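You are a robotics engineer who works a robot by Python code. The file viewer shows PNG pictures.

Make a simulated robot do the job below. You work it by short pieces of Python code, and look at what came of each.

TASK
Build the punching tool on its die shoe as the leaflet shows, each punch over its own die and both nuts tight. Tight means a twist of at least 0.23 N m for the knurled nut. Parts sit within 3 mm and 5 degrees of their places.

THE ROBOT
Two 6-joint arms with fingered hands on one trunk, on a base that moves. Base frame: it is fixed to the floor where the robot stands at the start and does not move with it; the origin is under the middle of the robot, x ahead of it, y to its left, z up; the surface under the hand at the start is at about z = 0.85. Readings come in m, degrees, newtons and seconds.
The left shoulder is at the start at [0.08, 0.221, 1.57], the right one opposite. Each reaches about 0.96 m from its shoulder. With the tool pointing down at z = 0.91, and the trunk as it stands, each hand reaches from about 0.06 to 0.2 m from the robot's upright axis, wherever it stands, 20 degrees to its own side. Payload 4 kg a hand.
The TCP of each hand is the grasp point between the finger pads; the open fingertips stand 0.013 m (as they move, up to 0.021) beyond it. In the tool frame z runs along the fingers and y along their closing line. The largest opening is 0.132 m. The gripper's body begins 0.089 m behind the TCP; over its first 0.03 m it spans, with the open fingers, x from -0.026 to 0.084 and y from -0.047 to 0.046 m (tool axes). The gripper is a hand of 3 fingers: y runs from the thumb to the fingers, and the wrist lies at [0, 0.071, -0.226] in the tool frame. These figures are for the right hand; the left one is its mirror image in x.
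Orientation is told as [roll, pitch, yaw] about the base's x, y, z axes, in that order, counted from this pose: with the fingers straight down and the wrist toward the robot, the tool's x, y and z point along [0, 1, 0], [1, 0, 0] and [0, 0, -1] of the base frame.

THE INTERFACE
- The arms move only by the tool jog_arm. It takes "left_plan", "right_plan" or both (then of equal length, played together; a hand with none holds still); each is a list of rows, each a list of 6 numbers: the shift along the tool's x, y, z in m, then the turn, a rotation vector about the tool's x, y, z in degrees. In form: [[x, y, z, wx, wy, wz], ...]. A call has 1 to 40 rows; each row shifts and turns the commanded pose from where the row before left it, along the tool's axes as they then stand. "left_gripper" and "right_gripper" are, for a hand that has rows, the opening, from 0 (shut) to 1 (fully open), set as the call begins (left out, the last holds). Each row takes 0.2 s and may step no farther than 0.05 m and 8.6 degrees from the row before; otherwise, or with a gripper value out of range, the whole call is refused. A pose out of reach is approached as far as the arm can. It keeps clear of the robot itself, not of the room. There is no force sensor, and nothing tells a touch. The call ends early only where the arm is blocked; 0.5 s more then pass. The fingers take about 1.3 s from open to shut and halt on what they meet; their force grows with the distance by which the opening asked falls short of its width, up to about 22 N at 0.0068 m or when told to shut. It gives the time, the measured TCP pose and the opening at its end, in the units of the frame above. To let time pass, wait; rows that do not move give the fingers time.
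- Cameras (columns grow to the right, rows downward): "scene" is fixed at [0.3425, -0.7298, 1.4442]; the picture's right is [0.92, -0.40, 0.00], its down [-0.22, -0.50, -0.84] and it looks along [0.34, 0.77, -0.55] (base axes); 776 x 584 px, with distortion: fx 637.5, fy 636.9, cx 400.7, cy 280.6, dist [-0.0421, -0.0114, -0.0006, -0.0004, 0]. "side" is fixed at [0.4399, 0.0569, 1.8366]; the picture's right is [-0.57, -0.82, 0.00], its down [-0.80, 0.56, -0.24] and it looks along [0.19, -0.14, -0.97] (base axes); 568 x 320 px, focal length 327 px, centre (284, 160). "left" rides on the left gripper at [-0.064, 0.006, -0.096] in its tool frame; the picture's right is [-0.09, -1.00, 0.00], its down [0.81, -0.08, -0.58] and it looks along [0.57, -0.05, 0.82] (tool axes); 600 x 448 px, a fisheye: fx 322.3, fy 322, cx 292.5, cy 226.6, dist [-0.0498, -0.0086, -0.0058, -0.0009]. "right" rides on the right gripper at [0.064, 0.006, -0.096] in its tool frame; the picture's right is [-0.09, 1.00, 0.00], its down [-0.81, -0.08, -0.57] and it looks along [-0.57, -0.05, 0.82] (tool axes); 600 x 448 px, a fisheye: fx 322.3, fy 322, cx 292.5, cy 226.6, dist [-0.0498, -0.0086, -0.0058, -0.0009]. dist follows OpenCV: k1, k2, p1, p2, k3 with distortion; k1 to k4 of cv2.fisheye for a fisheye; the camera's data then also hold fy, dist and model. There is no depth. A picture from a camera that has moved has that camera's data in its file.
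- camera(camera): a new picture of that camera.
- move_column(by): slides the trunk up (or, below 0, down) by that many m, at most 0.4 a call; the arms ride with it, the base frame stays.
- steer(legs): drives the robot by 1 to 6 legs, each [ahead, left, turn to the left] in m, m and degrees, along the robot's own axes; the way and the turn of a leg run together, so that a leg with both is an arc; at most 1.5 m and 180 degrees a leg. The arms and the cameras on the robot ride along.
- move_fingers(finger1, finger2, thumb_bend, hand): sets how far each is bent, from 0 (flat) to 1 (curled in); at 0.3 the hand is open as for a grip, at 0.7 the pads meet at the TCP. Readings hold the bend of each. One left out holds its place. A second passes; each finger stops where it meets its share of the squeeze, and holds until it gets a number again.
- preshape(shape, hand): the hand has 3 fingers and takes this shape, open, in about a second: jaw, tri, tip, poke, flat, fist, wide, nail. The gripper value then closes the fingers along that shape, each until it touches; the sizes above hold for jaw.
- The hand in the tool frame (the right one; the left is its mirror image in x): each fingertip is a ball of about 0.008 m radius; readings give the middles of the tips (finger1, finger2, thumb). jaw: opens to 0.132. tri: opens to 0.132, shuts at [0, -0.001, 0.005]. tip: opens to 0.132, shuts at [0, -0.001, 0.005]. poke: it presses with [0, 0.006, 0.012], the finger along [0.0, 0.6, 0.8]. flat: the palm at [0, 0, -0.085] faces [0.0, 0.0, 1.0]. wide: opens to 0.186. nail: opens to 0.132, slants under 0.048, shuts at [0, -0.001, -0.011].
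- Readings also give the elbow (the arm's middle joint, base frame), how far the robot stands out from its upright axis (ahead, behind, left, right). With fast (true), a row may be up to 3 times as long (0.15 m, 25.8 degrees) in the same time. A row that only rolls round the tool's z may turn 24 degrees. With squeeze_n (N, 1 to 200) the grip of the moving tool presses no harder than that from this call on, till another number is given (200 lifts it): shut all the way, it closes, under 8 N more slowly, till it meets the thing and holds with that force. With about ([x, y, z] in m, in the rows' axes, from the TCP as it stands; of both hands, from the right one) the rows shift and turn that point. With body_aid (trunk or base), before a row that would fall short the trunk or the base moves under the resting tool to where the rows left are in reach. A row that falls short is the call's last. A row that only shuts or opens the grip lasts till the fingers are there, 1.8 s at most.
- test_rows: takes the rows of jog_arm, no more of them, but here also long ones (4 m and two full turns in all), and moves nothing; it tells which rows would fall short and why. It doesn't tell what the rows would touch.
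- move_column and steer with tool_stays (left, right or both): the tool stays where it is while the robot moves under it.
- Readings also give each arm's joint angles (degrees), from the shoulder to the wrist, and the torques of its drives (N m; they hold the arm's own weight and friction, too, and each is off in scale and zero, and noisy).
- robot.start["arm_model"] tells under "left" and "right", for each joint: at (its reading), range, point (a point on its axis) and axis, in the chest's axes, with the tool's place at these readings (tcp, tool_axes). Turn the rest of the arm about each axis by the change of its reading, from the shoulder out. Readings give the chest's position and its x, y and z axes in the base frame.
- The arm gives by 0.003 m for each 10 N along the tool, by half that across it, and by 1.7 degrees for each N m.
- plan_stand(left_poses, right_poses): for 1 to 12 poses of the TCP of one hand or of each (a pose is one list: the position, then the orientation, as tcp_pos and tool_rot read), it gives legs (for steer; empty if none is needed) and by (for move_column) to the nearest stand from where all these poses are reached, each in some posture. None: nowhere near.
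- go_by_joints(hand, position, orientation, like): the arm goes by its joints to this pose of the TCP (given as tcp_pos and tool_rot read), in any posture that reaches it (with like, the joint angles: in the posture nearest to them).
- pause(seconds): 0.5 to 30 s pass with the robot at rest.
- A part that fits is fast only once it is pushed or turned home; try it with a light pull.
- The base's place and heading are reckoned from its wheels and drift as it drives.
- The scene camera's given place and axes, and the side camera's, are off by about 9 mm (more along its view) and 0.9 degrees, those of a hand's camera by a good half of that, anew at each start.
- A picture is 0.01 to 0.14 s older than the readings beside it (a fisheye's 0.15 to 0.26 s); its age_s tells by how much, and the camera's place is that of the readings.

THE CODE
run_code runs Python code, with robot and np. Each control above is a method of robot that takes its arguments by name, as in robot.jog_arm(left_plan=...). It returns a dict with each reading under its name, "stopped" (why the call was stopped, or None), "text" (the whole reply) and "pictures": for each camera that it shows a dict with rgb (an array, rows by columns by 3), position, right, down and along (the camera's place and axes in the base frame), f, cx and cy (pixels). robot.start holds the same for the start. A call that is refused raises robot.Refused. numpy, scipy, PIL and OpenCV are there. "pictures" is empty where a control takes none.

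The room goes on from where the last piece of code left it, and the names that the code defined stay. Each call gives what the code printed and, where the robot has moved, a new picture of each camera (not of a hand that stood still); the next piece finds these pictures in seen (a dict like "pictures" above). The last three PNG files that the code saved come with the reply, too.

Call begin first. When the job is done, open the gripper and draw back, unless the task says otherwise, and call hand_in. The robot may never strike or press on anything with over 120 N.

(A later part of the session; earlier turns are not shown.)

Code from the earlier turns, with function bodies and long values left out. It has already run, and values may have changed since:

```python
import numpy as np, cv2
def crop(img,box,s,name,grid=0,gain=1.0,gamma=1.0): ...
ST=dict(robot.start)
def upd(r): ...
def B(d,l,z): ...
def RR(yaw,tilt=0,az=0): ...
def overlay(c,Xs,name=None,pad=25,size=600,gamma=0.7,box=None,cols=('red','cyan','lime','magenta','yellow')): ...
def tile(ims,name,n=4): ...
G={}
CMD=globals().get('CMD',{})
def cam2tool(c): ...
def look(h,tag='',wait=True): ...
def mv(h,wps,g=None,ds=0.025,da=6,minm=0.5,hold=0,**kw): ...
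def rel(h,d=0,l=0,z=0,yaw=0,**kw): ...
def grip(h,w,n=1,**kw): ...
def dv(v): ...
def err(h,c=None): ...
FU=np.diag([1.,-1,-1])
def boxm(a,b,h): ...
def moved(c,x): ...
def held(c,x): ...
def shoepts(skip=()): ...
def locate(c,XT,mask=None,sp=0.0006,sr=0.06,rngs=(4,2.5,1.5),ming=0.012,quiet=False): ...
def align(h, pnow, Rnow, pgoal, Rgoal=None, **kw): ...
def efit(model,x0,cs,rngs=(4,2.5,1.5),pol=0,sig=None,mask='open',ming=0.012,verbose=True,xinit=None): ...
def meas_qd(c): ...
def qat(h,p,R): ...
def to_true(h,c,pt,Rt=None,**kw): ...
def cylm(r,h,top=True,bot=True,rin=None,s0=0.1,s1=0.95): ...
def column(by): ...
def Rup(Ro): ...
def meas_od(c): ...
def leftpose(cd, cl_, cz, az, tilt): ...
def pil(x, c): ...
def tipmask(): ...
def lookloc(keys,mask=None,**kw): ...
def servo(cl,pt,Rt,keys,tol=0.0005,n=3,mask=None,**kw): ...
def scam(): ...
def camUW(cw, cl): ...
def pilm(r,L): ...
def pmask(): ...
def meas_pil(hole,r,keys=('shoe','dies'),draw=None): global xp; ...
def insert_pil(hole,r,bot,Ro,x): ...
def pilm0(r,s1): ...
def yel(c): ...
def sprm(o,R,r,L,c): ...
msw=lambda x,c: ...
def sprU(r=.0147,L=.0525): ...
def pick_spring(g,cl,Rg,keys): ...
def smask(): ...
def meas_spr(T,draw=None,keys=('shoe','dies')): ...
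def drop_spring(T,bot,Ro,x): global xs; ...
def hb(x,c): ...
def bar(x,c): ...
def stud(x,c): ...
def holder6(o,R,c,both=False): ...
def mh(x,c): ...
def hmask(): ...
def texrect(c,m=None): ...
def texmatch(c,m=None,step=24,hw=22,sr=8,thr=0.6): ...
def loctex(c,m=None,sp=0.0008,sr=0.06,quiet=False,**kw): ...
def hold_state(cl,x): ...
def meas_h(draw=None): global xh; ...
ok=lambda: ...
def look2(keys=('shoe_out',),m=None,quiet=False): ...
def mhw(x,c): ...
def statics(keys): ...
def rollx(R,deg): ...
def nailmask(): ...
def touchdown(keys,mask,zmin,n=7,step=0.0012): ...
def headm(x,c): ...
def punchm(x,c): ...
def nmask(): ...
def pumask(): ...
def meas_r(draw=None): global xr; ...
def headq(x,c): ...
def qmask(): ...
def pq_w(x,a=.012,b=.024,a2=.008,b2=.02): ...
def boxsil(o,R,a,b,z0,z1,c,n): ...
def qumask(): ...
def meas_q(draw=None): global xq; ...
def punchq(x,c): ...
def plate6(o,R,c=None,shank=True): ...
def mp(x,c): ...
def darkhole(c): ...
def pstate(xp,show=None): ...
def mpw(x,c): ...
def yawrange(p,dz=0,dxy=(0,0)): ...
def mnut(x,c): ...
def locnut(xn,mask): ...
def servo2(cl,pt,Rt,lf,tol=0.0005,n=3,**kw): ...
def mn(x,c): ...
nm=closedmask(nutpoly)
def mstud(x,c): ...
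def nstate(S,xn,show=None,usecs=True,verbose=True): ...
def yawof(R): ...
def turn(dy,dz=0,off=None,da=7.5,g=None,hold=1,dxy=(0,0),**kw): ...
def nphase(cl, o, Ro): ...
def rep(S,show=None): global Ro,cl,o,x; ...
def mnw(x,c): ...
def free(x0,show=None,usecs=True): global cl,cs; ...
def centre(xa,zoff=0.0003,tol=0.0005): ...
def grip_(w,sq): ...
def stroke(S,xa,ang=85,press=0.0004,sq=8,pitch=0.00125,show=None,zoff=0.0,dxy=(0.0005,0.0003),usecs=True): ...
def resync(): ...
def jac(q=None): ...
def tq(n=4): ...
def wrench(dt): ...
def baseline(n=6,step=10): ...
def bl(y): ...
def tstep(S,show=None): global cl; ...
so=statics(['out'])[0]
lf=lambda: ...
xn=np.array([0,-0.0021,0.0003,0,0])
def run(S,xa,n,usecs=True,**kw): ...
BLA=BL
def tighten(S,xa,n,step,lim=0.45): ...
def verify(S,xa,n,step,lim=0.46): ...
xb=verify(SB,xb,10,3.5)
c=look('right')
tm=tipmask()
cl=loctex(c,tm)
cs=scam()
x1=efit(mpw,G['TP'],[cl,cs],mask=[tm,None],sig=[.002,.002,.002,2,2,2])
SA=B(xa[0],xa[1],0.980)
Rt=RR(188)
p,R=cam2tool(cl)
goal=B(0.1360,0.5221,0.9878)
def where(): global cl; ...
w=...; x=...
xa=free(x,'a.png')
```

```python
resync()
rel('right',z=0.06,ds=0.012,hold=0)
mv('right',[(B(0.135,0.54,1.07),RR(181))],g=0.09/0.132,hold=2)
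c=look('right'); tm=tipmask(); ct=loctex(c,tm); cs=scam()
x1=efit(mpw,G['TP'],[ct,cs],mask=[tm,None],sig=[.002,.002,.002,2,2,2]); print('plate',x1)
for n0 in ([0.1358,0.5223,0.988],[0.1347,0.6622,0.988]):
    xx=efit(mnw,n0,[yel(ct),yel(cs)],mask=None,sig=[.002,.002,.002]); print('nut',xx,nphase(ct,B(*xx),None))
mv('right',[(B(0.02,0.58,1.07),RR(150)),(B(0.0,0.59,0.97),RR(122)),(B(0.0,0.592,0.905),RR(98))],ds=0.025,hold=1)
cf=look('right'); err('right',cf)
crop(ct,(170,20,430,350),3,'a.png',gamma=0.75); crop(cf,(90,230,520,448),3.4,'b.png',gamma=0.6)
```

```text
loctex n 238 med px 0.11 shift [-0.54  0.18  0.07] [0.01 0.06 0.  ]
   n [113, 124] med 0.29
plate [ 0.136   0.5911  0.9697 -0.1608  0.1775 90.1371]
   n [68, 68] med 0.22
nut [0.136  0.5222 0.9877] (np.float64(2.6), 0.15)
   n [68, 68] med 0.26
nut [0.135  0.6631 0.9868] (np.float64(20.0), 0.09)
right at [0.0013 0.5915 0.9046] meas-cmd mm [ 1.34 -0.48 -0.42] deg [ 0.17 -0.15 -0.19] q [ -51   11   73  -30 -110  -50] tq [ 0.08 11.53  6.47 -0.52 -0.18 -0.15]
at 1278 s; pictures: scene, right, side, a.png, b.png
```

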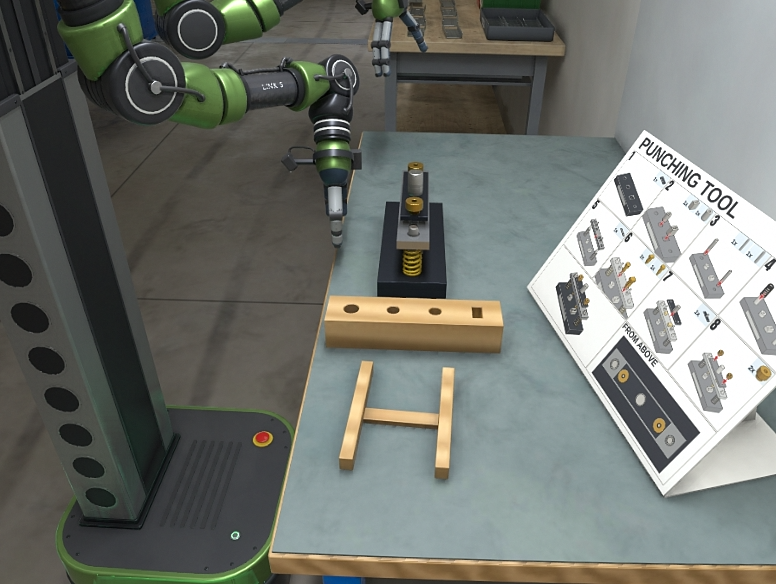

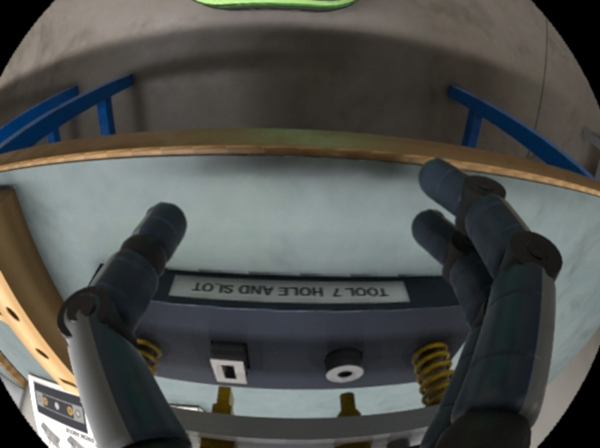

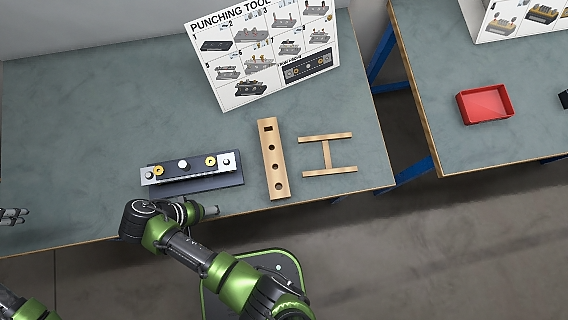

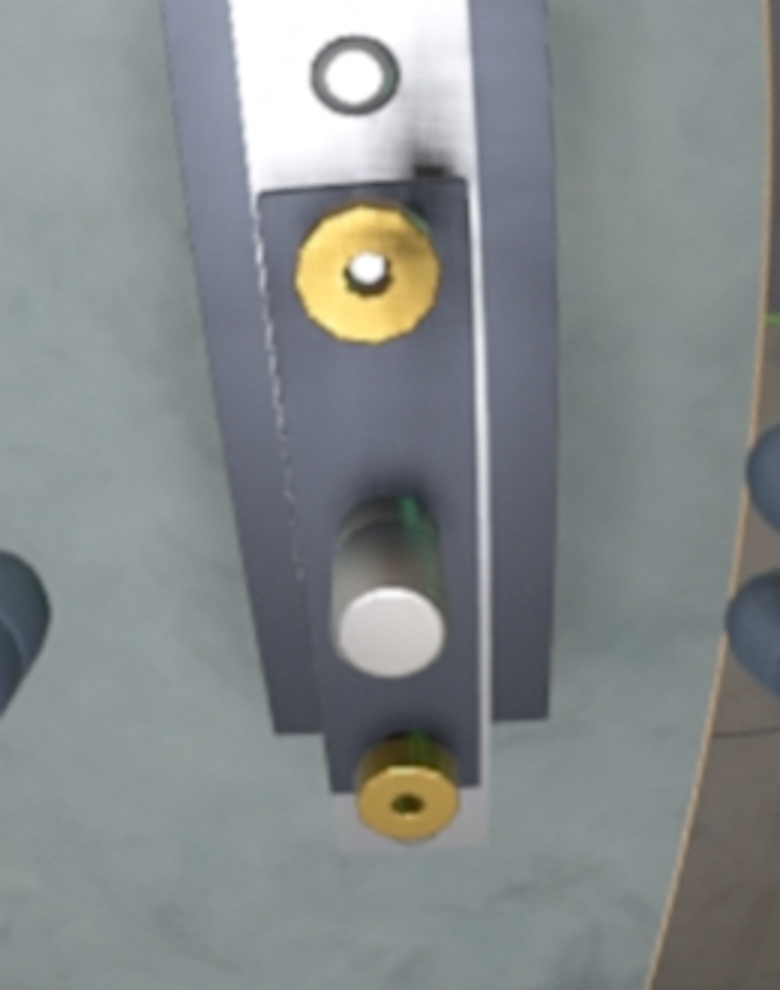

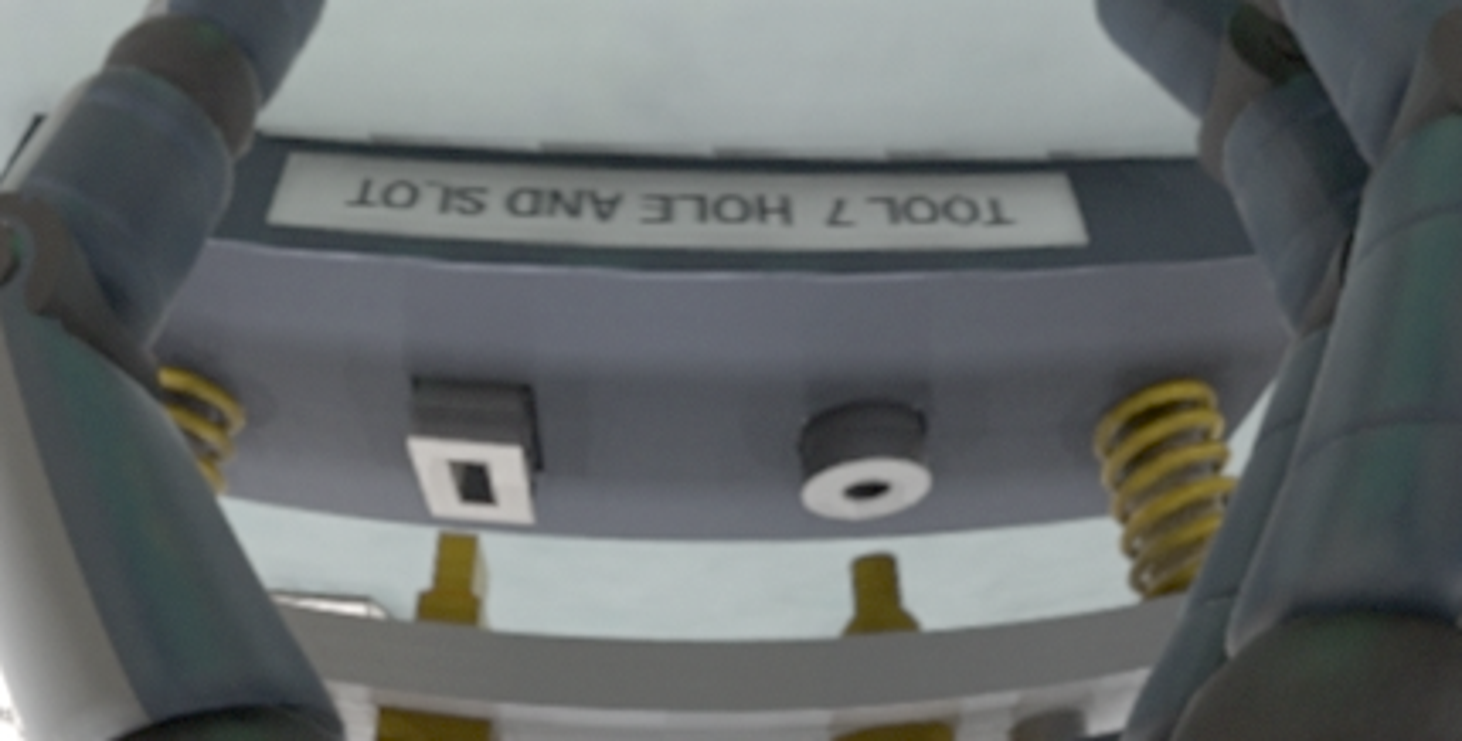

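```python
tm=tipmask(); cf2=locate(cf,statics(['dies']),tm,sp=0.001)
L=[np.array([B(*G[k][:2],z) for z in np.linspace(0.893,0.93,12)]) for k in ('rdie','qdie')]
im=overlay(cf2,L+[statics(['dies'])[0]],size=1100,box=(195,300,385,490)); im.crop((0,150,1100,860)).save('a.png')
mv('right',[(B(0.0,0.59,0.97),RR(122)),(B(0.02,0.50,1.09),RR(150)),(B(0.06,0.25,1.12),RR(150))],g=1.0,ds=0.03,hold=2)
upd(robot.pause(seconds=2))
cs=scam(); print(ST['right_grip_width'],ST['left_grip_width'],ST['right_tcp_pos'],ST['left_tcp_pos'])
x1=efit(mpw,[0.1355,0.5925,0.968,0,0,90.4],[cs],mask=None,sig=[.002,.001,.001,1,1,2]); print('plate',x1)
overlay(cs,[so,statics(['block'])[0]],'b.png',size=1000,box=(300,140,540,380))
```

```text
locate n 96 med px 0.15 shift [-0.48 -0.32 -0.74] [ 0.02  0.01 -0.01]
0.1319 0.1319 [0.5376, -0.114, 1.1185] [0.9001, 0.5679, 1.0803]
   n [125] med 0.33
plate [ 0.1358  0.5925  0.9682 -0.1168 -0.0079 90.096 ]
at 1285 s; pictures: scene, right, side, a.png, b.png
```

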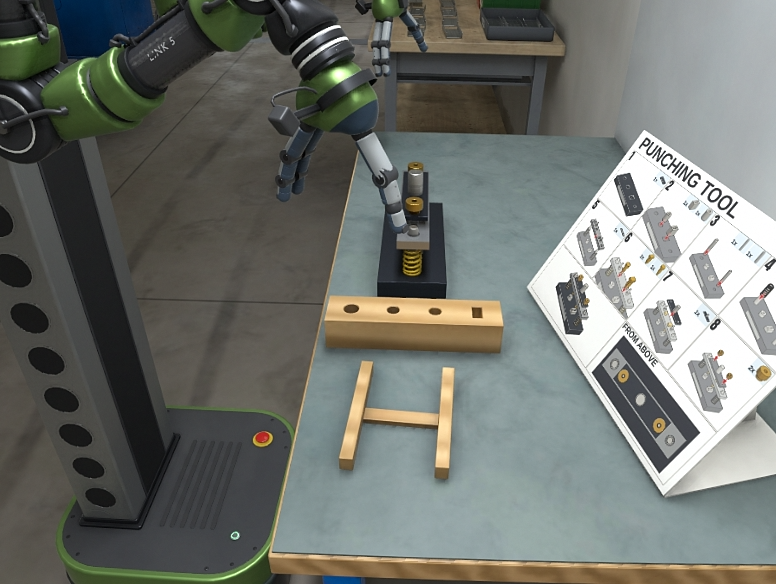

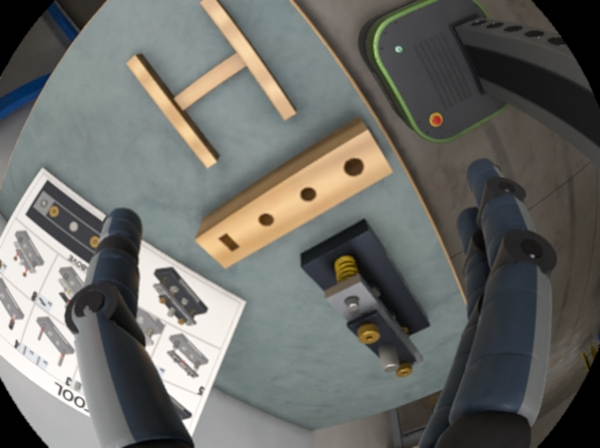

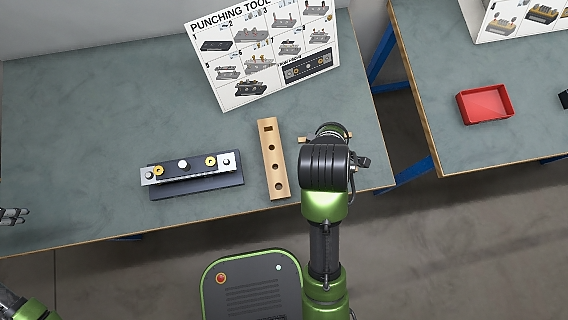

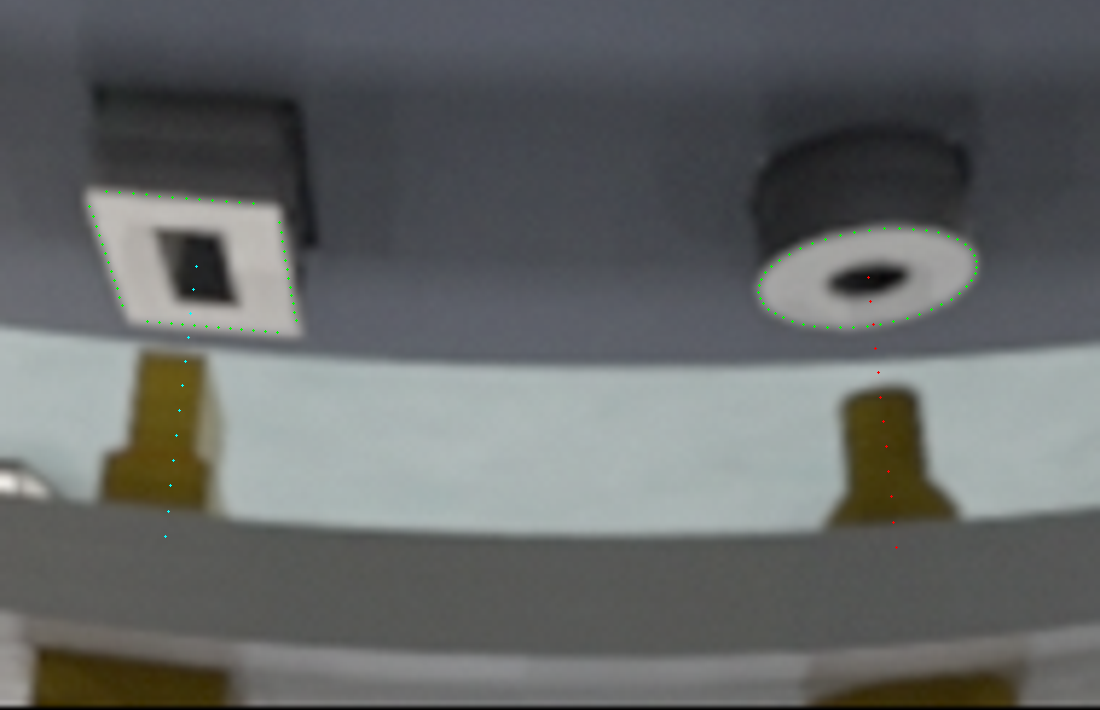

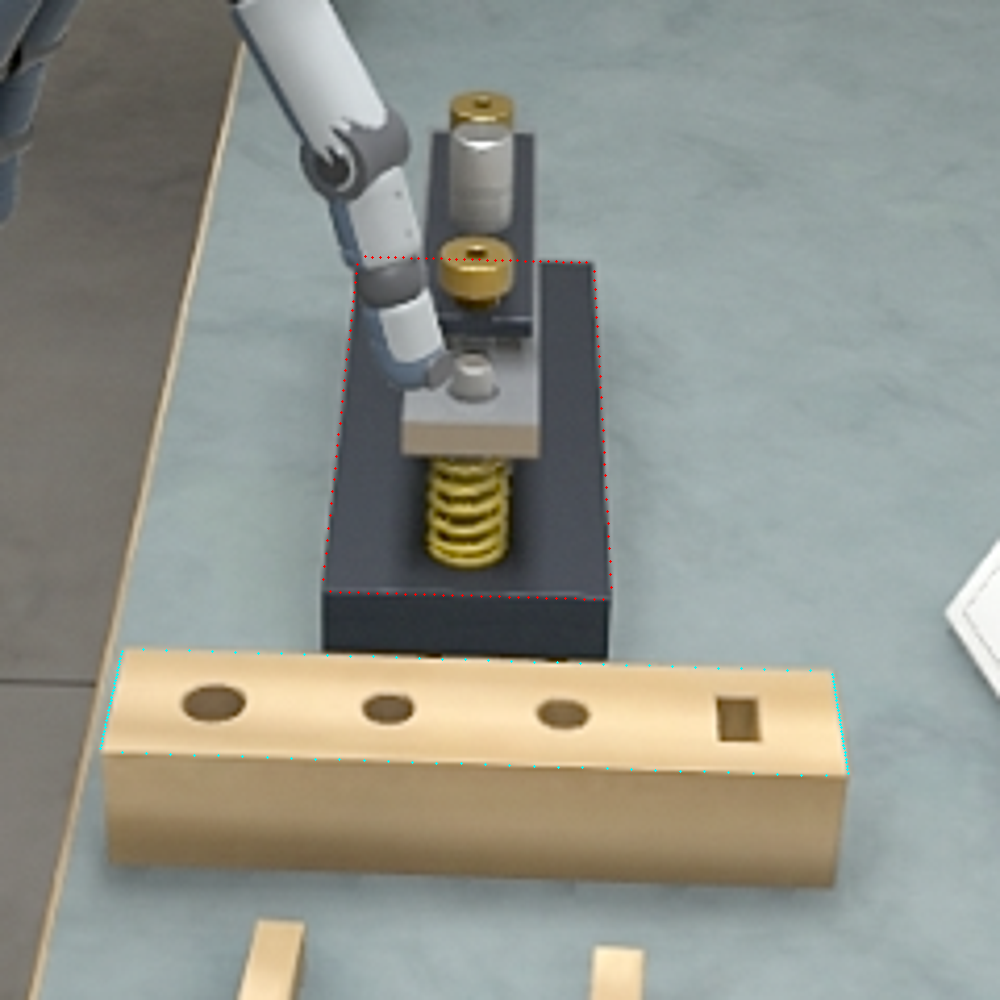

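Request:
hand_in()

```text
Handed in.
```

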